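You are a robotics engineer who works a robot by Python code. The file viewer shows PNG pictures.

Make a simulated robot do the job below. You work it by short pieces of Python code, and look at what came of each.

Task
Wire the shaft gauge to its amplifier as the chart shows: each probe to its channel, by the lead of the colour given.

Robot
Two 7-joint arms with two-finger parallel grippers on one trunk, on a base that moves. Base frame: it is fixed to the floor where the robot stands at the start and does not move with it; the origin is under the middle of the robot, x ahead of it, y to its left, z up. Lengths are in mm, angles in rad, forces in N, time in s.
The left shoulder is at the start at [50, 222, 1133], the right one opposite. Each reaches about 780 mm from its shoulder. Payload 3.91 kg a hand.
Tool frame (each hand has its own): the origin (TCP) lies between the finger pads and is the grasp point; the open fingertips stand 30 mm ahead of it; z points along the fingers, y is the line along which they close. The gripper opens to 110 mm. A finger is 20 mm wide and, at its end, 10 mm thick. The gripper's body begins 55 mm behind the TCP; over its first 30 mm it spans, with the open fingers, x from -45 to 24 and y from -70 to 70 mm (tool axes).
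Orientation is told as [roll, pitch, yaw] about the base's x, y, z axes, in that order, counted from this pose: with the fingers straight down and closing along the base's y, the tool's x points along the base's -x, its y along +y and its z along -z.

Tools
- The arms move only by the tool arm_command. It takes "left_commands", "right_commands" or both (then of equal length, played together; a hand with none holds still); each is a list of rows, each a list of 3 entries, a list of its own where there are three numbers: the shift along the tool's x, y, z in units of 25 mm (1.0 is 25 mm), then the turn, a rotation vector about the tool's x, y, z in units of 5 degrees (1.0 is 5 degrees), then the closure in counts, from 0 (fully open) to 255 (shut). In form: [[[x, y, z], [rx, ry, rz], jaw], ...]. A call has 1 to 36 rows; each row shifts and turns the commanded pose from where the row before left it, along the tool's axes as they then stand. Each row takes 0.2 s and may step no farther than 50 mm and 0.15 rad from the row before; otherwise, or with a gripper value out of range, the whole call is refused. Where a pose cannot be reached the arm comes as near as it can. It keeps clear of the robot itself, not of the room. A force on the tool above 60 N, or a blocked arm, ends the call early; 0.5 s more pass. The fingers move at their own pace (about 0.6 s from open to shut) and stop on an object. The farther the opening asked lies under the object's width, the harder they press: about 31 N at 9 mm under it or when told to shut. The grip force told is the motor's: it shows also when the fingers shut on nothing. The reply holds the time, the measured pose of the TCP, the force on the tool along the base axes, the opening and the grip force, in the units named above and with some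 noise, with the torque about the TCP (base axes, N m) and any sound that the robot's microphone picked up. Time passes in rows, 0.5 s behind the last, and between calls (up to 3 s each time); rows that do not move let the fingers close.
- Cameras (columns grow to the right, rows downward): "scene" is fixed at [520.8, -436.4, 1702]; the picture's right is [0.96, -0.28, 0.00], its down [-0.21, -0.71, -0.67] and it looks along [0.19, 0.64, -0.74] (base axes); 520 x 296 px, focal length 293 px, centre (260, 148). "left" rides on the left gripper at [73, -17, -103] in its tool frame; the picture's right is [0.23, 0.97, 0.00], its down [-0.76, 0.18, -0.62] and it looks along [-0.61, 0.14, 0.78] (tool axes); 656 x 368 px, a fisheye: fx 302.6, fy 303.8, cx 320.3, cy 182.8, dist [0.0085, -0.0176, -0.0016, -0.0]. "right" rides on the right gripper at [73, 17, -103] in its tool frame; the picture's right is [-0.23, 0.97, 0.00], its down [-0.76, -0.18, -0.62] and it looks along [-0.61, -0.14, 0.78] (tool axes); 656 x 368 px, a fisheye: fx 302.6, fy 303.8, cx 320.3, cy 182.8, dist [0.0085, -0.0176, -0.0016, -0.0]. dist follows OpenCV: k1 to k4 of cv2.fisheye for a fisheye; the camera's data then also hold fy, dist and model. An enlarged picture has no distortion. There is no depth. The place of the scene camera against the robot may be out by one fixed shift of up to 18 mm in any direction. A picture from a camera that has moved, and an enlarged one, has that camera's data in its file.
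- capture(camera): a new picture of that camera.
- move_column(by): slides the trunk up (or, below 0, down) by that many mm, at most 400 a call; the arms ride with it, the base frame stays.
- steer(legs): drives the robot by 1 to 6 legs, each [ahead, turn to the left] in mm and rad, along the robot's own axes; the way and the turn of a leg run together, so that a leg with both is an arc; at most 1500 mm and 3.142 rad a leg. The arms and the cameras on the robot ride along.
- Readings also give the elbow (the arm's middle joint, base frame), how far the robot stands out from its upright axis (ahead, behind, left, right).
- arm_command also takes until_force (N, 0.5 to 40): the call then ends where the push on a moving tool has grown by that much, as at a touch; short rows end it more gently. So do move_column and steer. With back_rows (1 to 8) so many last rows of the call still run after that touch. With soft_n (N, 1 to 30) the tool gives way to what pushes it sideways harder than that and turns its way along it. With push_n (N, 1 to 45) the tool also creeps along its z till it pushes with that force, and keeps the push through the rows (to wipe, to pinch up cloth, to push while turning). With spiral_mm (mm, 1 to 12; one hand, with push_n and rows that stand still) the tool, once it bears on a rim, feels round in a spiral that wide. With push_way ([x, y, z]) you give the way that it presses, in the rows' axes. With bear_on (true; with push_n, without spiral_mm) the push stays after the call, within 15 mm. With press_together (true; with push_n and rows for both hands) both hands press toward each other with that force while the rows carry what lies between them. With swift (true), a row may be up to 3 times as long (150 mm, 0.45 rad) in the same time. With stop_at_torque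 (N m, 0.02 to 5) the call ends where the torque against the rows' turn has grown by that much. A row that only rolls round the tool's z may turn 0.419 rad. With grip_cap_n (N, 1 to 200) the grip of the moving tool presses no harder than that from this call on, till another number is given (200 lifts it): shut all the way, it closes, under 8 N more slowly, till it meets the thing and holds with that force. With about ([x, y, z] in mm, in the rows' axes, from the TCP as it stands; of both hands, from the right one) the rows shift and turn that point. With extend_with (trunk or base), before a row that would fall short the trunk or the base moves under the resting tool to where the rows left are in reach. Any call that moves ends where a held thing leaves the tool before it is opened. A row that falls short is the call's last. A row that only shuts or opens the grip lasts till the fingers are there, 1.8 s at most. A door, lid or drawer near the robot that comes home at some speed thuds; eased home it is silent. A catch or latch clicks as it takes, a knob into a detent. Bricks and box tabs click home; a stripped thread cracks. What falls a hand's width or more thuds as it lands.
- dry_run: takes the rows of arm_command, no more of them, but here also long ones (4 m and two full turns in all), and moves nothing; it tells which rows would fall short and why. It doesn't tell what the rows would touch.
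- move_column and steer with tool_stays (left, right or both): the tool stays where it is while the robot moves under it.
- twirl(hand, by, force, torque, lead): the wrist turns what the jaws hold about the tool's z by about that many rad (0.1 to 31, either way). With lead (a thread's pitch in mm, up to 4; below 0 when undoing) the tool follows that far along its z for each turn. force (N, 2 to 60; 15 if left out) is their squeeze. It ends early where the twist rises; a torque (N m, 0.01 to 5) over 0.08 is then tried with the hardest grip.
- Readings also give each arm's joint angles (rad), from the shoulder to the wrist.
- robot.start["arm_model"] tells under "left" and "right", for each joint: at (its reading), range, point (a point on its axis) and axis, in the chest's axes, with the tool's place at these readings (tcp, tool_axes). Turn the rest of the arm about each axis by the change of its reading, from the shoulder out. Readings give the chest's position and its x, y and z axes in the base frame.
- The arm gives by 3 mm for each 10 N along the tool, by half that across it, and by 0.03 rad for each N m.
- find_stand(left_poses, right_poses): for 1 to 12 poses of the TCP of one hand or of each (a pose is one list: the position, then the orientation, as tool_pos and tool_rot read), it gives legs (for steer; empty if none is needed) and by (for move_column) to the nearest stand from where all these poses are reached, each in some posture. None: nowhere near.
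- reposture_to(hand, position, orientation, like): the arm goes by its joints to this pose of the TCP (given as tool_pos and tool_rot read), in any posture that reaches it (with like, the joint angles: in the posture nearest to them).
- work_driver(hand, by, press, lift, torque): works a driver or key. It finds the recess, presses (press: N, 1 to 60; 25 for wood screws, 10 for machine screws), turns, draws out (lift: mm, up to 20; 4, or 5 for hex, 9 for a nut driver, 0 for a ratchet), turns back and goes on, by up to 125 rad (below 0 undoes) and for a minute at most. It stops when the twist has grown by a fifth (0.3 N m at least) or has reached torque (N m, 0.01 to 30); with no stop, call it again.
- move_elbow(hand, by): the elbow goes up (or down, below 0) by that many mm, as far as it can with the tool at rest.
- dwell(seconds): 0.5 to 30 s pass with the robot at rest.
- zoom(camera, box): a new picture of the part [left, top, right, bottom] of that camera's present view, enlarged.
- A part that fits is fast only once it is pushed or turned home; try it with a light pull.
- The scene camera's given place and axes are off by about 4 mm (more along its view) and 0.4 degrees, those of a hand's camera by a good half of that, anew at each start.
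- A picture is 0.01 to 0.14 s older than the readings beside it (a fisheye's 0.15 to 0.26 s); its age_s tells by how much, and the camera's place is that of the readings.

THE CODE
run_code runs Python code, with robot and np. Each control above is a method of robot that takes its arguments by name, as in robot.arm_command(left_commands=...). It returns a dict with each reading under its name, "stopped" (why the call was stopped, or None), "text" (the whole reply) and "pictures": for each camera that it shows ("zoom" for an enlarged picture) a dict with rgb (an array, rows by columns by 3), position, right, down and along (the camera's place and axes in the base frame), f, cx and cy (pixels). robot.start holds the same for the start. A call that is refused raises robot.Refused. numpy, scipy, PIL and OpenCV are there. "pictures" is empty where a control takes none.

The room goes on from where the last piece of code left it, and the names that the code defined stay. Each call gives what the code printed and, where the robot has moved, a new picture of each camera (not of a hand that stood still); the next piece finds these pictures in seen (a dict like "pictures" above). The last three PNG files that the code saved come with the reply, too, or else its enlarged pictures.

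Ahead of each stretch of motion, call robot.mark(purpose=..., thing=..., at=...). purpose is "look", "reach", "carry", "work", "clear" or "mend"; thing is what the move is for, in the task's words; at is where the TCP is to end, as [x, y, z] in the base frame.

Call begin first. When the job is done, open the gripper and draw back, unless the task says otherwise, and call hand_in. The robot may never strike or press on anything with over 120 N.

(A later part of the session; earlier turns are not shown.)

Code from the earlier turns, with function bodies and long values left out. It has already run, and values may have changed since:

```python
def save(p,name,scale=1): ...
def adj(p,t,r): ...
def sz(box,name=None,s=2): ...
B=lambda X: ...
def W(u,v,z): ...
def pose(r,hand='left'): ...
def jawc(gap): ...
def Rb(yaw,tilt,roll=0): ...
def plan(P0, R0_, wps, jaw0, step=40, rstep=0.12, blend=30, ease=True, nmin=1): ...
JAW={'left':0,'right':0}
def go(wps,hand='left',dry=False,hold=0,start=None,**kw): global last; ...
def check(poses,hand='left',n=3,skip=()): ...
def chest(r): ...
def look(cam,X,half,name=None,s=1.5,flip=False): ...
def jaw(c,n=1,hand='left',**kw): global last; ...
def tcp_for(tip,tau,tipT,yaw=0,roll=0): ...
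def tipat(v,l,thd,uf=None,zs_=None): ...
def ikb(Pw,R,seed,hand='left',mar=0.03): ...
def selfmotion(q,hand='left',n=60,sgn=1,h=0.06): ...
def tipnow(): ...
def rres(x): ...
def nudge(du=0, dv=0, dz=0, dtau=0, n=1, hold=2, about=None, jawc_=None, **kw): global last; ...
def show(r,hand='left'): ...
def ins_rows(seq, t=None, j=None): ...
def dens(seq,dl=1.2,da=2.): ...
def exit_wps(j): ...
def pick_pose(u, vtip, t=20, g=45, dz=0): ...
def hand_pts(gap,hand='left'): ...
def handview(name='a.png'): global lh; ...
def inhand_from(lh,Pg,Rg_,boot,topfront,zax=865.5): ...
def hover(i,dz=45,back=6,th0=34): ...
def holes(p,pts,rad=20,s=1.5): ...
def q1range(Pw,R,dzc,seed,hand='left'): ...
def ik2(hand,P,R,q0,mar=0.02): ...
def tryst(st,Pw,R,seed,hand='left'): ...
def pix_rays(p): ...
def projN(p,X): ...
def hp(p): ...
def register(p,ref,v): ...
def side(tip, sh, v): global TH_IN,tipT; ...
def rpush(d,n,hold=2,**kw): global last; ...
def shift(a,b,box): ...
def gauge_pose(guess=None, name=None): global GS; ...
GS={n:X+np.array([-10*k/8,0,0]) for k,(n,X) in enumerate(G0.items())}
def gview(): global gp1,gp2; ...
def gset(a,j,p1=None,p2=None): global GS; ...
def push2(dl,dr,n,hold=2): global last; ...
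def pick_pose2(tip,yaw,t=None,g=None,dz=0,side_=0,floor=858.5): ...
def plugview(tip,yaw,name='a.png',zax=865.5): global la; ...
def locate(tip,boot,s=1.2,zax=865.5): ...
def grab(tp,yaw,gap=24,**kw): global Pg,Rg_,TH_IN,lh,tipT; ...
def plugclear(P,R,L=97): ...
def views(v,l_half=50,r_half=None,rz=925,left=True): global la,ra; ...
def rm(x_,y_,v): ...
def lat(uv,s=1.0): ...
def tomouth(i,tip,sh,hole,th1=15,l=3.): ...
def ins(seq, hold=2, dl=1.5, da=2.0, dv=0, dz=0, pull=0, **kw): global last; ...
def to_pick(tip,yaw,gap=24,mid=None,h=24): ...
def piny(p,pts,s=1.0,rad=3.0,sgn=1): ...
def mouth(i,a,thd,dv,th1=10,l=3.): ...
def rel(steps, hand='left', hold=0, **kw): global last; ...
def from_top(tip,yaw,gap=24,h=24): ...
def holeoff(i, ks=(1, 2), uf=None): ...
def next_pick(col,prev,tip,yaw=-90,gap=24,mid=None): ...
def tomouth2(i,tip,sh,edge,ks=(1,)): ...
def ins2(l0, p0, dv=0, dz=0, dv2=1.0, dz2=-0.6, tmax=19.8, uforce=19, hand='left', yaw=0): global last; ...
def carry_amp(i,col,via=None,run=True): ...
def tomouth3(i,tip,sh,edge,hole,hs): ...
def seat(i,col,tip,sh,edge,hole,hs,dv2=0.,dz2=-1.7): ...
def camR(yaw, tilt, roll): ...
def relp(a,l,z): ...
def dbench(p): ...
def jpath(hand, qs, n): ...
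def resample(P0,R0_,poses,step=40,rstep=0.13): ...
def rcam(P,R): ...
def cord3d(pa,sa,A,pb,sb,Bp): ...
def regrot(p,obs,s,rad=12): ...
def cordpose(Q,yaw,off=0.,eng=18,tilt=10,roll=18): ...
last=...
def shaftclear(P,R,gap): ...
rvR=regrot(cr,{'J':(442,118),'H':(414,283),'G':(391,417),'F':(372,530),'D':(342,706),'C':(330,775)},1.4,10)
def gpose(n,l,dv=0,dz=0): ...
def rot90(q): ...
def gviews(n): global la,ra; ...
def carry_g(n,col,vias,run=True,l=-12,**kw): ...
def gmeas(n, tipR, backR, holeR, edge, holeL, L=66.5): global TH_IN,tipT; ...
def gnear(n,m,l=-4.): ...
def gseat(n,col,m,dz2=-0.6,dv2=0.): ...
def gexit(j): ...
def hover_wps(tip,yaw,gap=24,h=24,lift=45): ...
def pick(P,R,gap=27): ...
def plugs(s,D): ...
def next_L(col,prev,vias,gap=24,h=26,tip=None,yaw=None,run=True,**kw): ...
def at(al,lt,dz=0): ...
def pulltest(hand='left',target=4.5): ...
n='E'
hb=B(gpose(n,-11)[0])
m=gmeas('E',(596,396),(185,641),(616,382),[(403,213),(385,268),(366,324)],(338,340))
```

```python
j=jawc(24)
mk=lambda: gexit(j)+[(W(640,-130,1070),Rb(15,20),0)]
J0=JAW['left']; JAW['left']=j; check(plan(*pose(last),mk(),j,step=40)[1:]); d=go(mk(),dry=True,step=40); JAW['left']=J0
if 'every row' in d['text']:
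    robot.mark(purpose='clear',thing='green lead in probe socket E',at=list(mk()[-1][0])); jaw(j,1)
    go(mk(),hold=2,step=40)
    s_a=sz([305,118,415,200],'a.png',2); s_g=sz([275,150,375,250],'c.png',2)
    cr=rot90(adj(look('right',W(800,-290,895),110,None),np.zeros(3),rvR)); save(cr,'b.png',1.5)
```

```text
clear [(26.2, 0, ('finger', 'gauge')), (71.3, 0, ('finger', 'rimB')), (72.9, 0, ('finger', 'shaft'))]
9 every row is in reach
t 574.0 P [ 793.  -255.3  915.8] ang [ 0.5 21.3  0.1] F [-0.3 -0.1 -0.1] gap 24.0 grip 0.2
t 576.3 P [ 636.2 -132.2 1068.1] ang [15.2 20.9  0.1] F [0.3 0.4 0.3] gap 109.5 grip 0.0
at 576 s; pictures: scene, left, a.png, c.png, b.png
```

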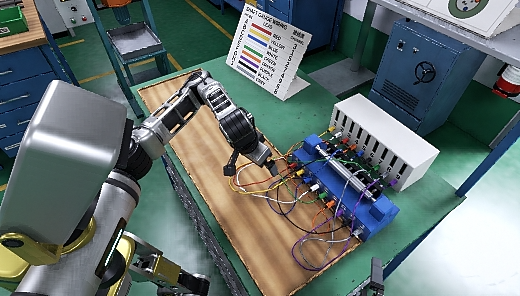

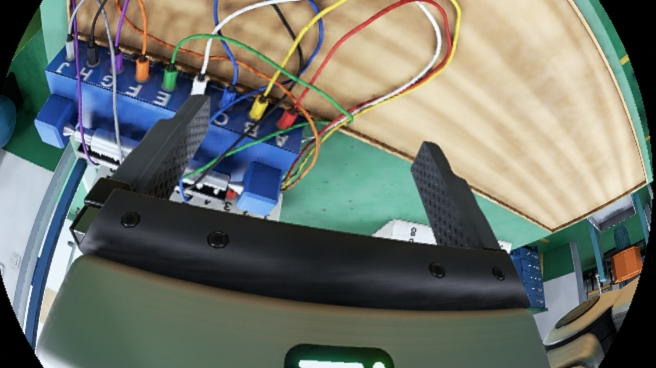

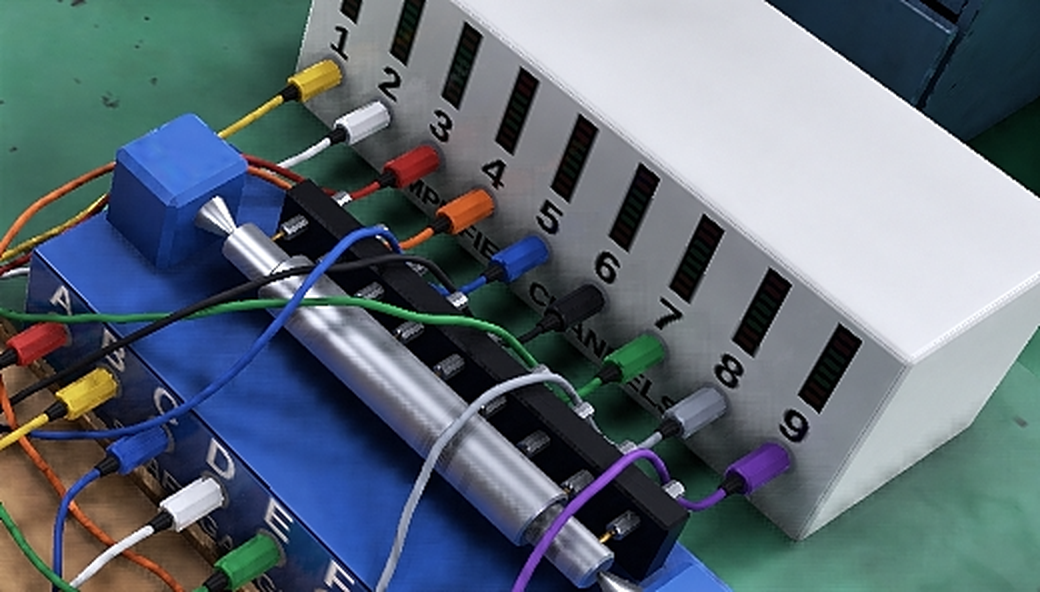

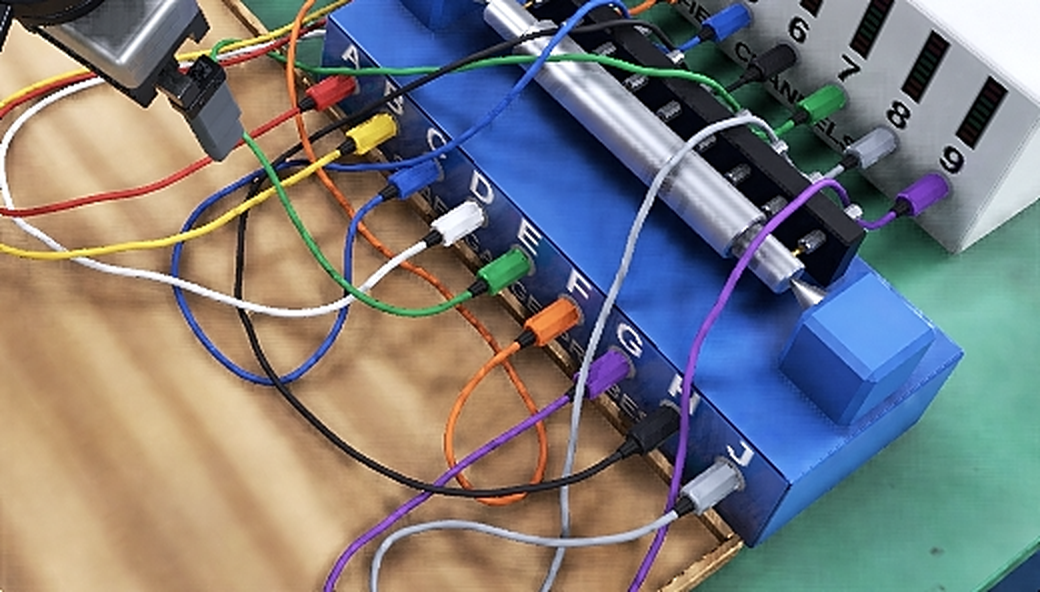

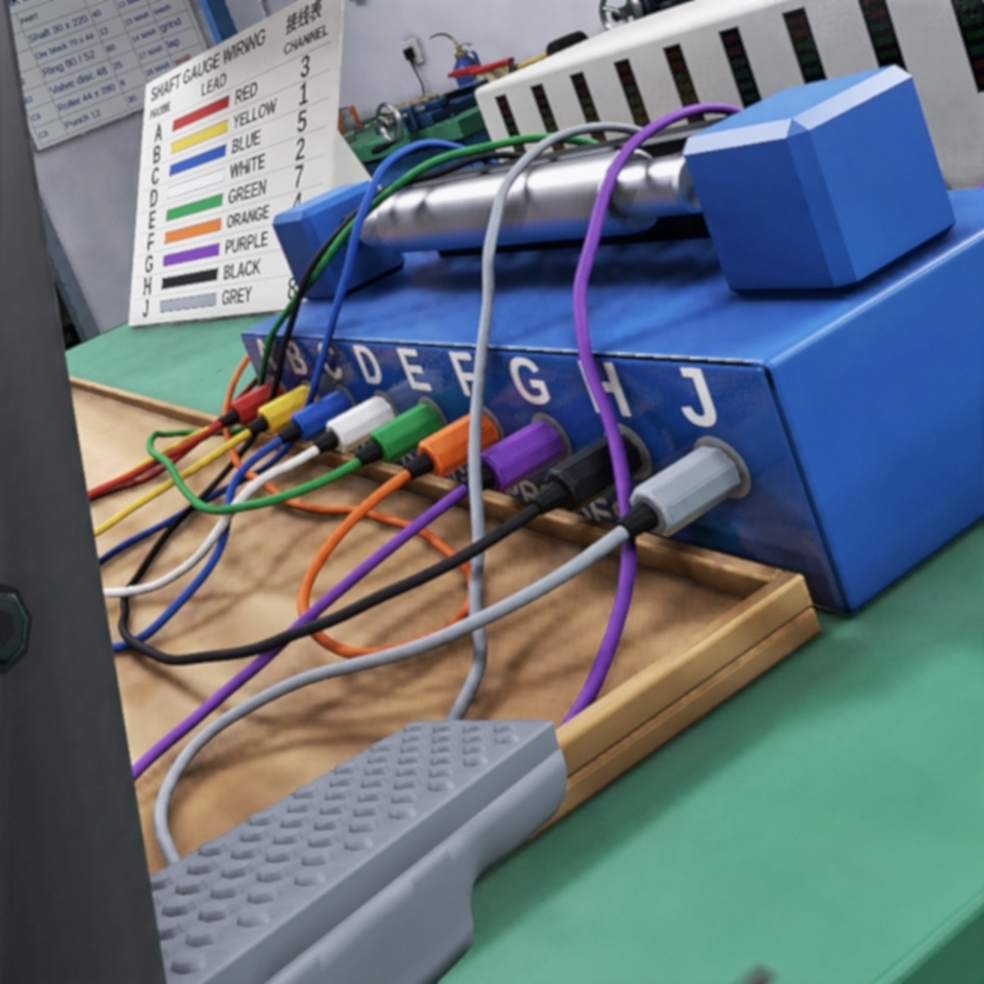

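```python
from PIL import Image
st=np.asarray(robot.start['pictures']['scene']['rgb']); nw=np.asarray(robot.capture(camera='scene')['pictures']['scene']['rgb'])
box=(slice(0,296),slice(120,480))
im=np.concatenate([st[box],nw[box]],1); Image.fromarray(im.astype('uint8')).resize((1440,592),Image.LANCZOS).save('a.png')
s_c=sz([222,0,322,104],'b.png',2)
s_a=sz([322,120,402,192],'c.png',2)
```

```text
at 576 s; pictures: a.png, b.png, c.png
```

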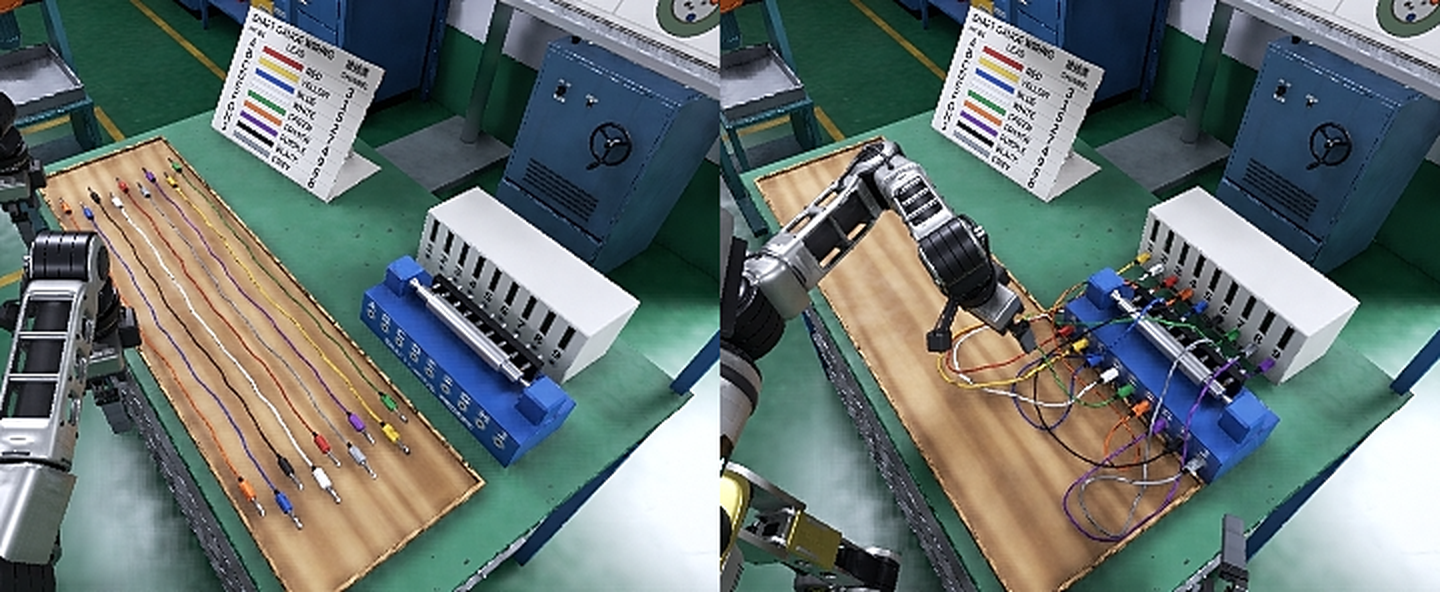

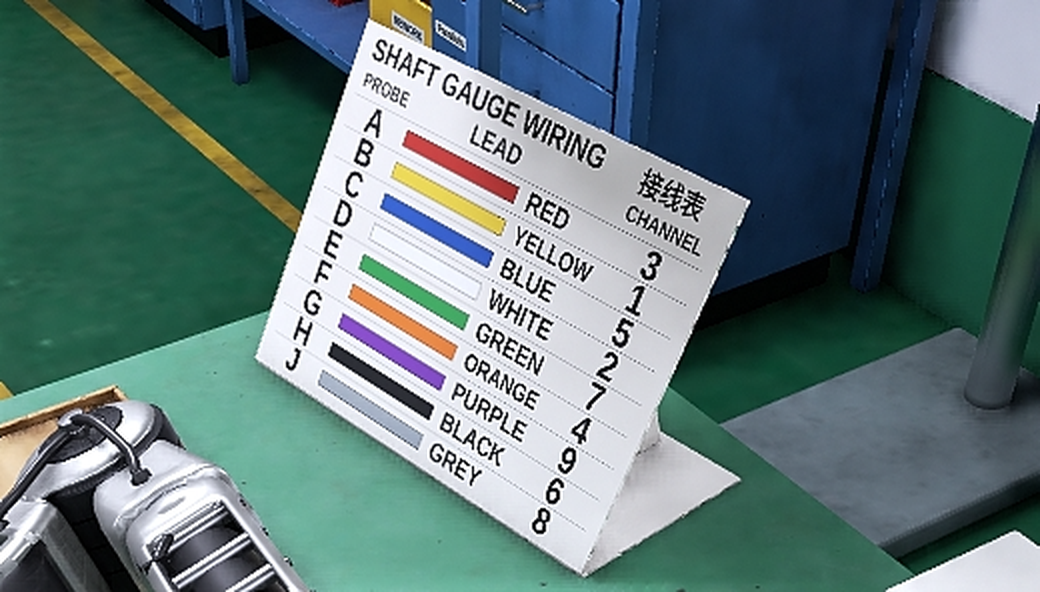

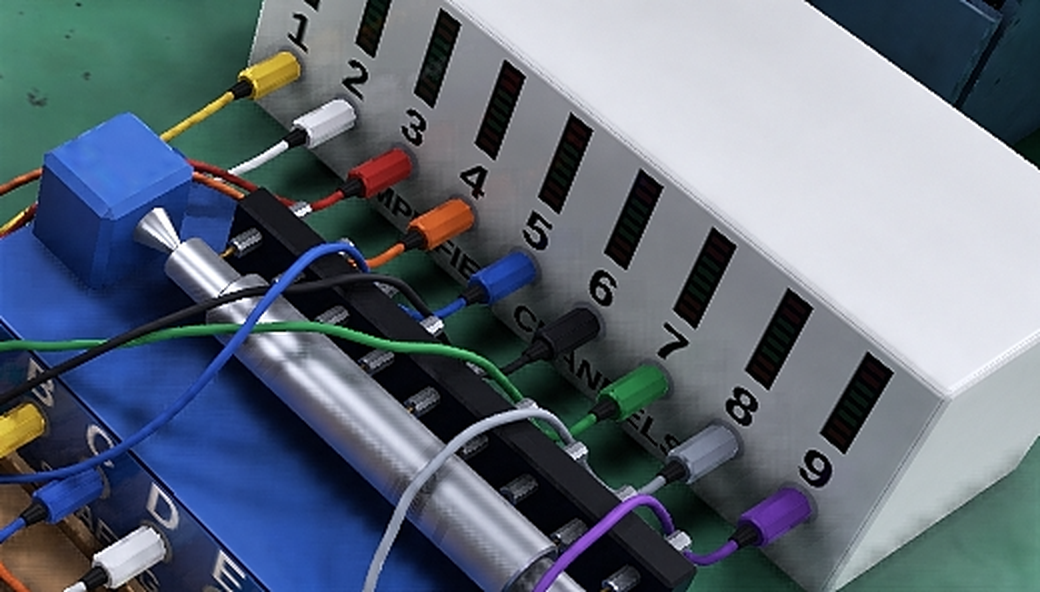

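Request:
hand_in()

```text
Handed in.
```

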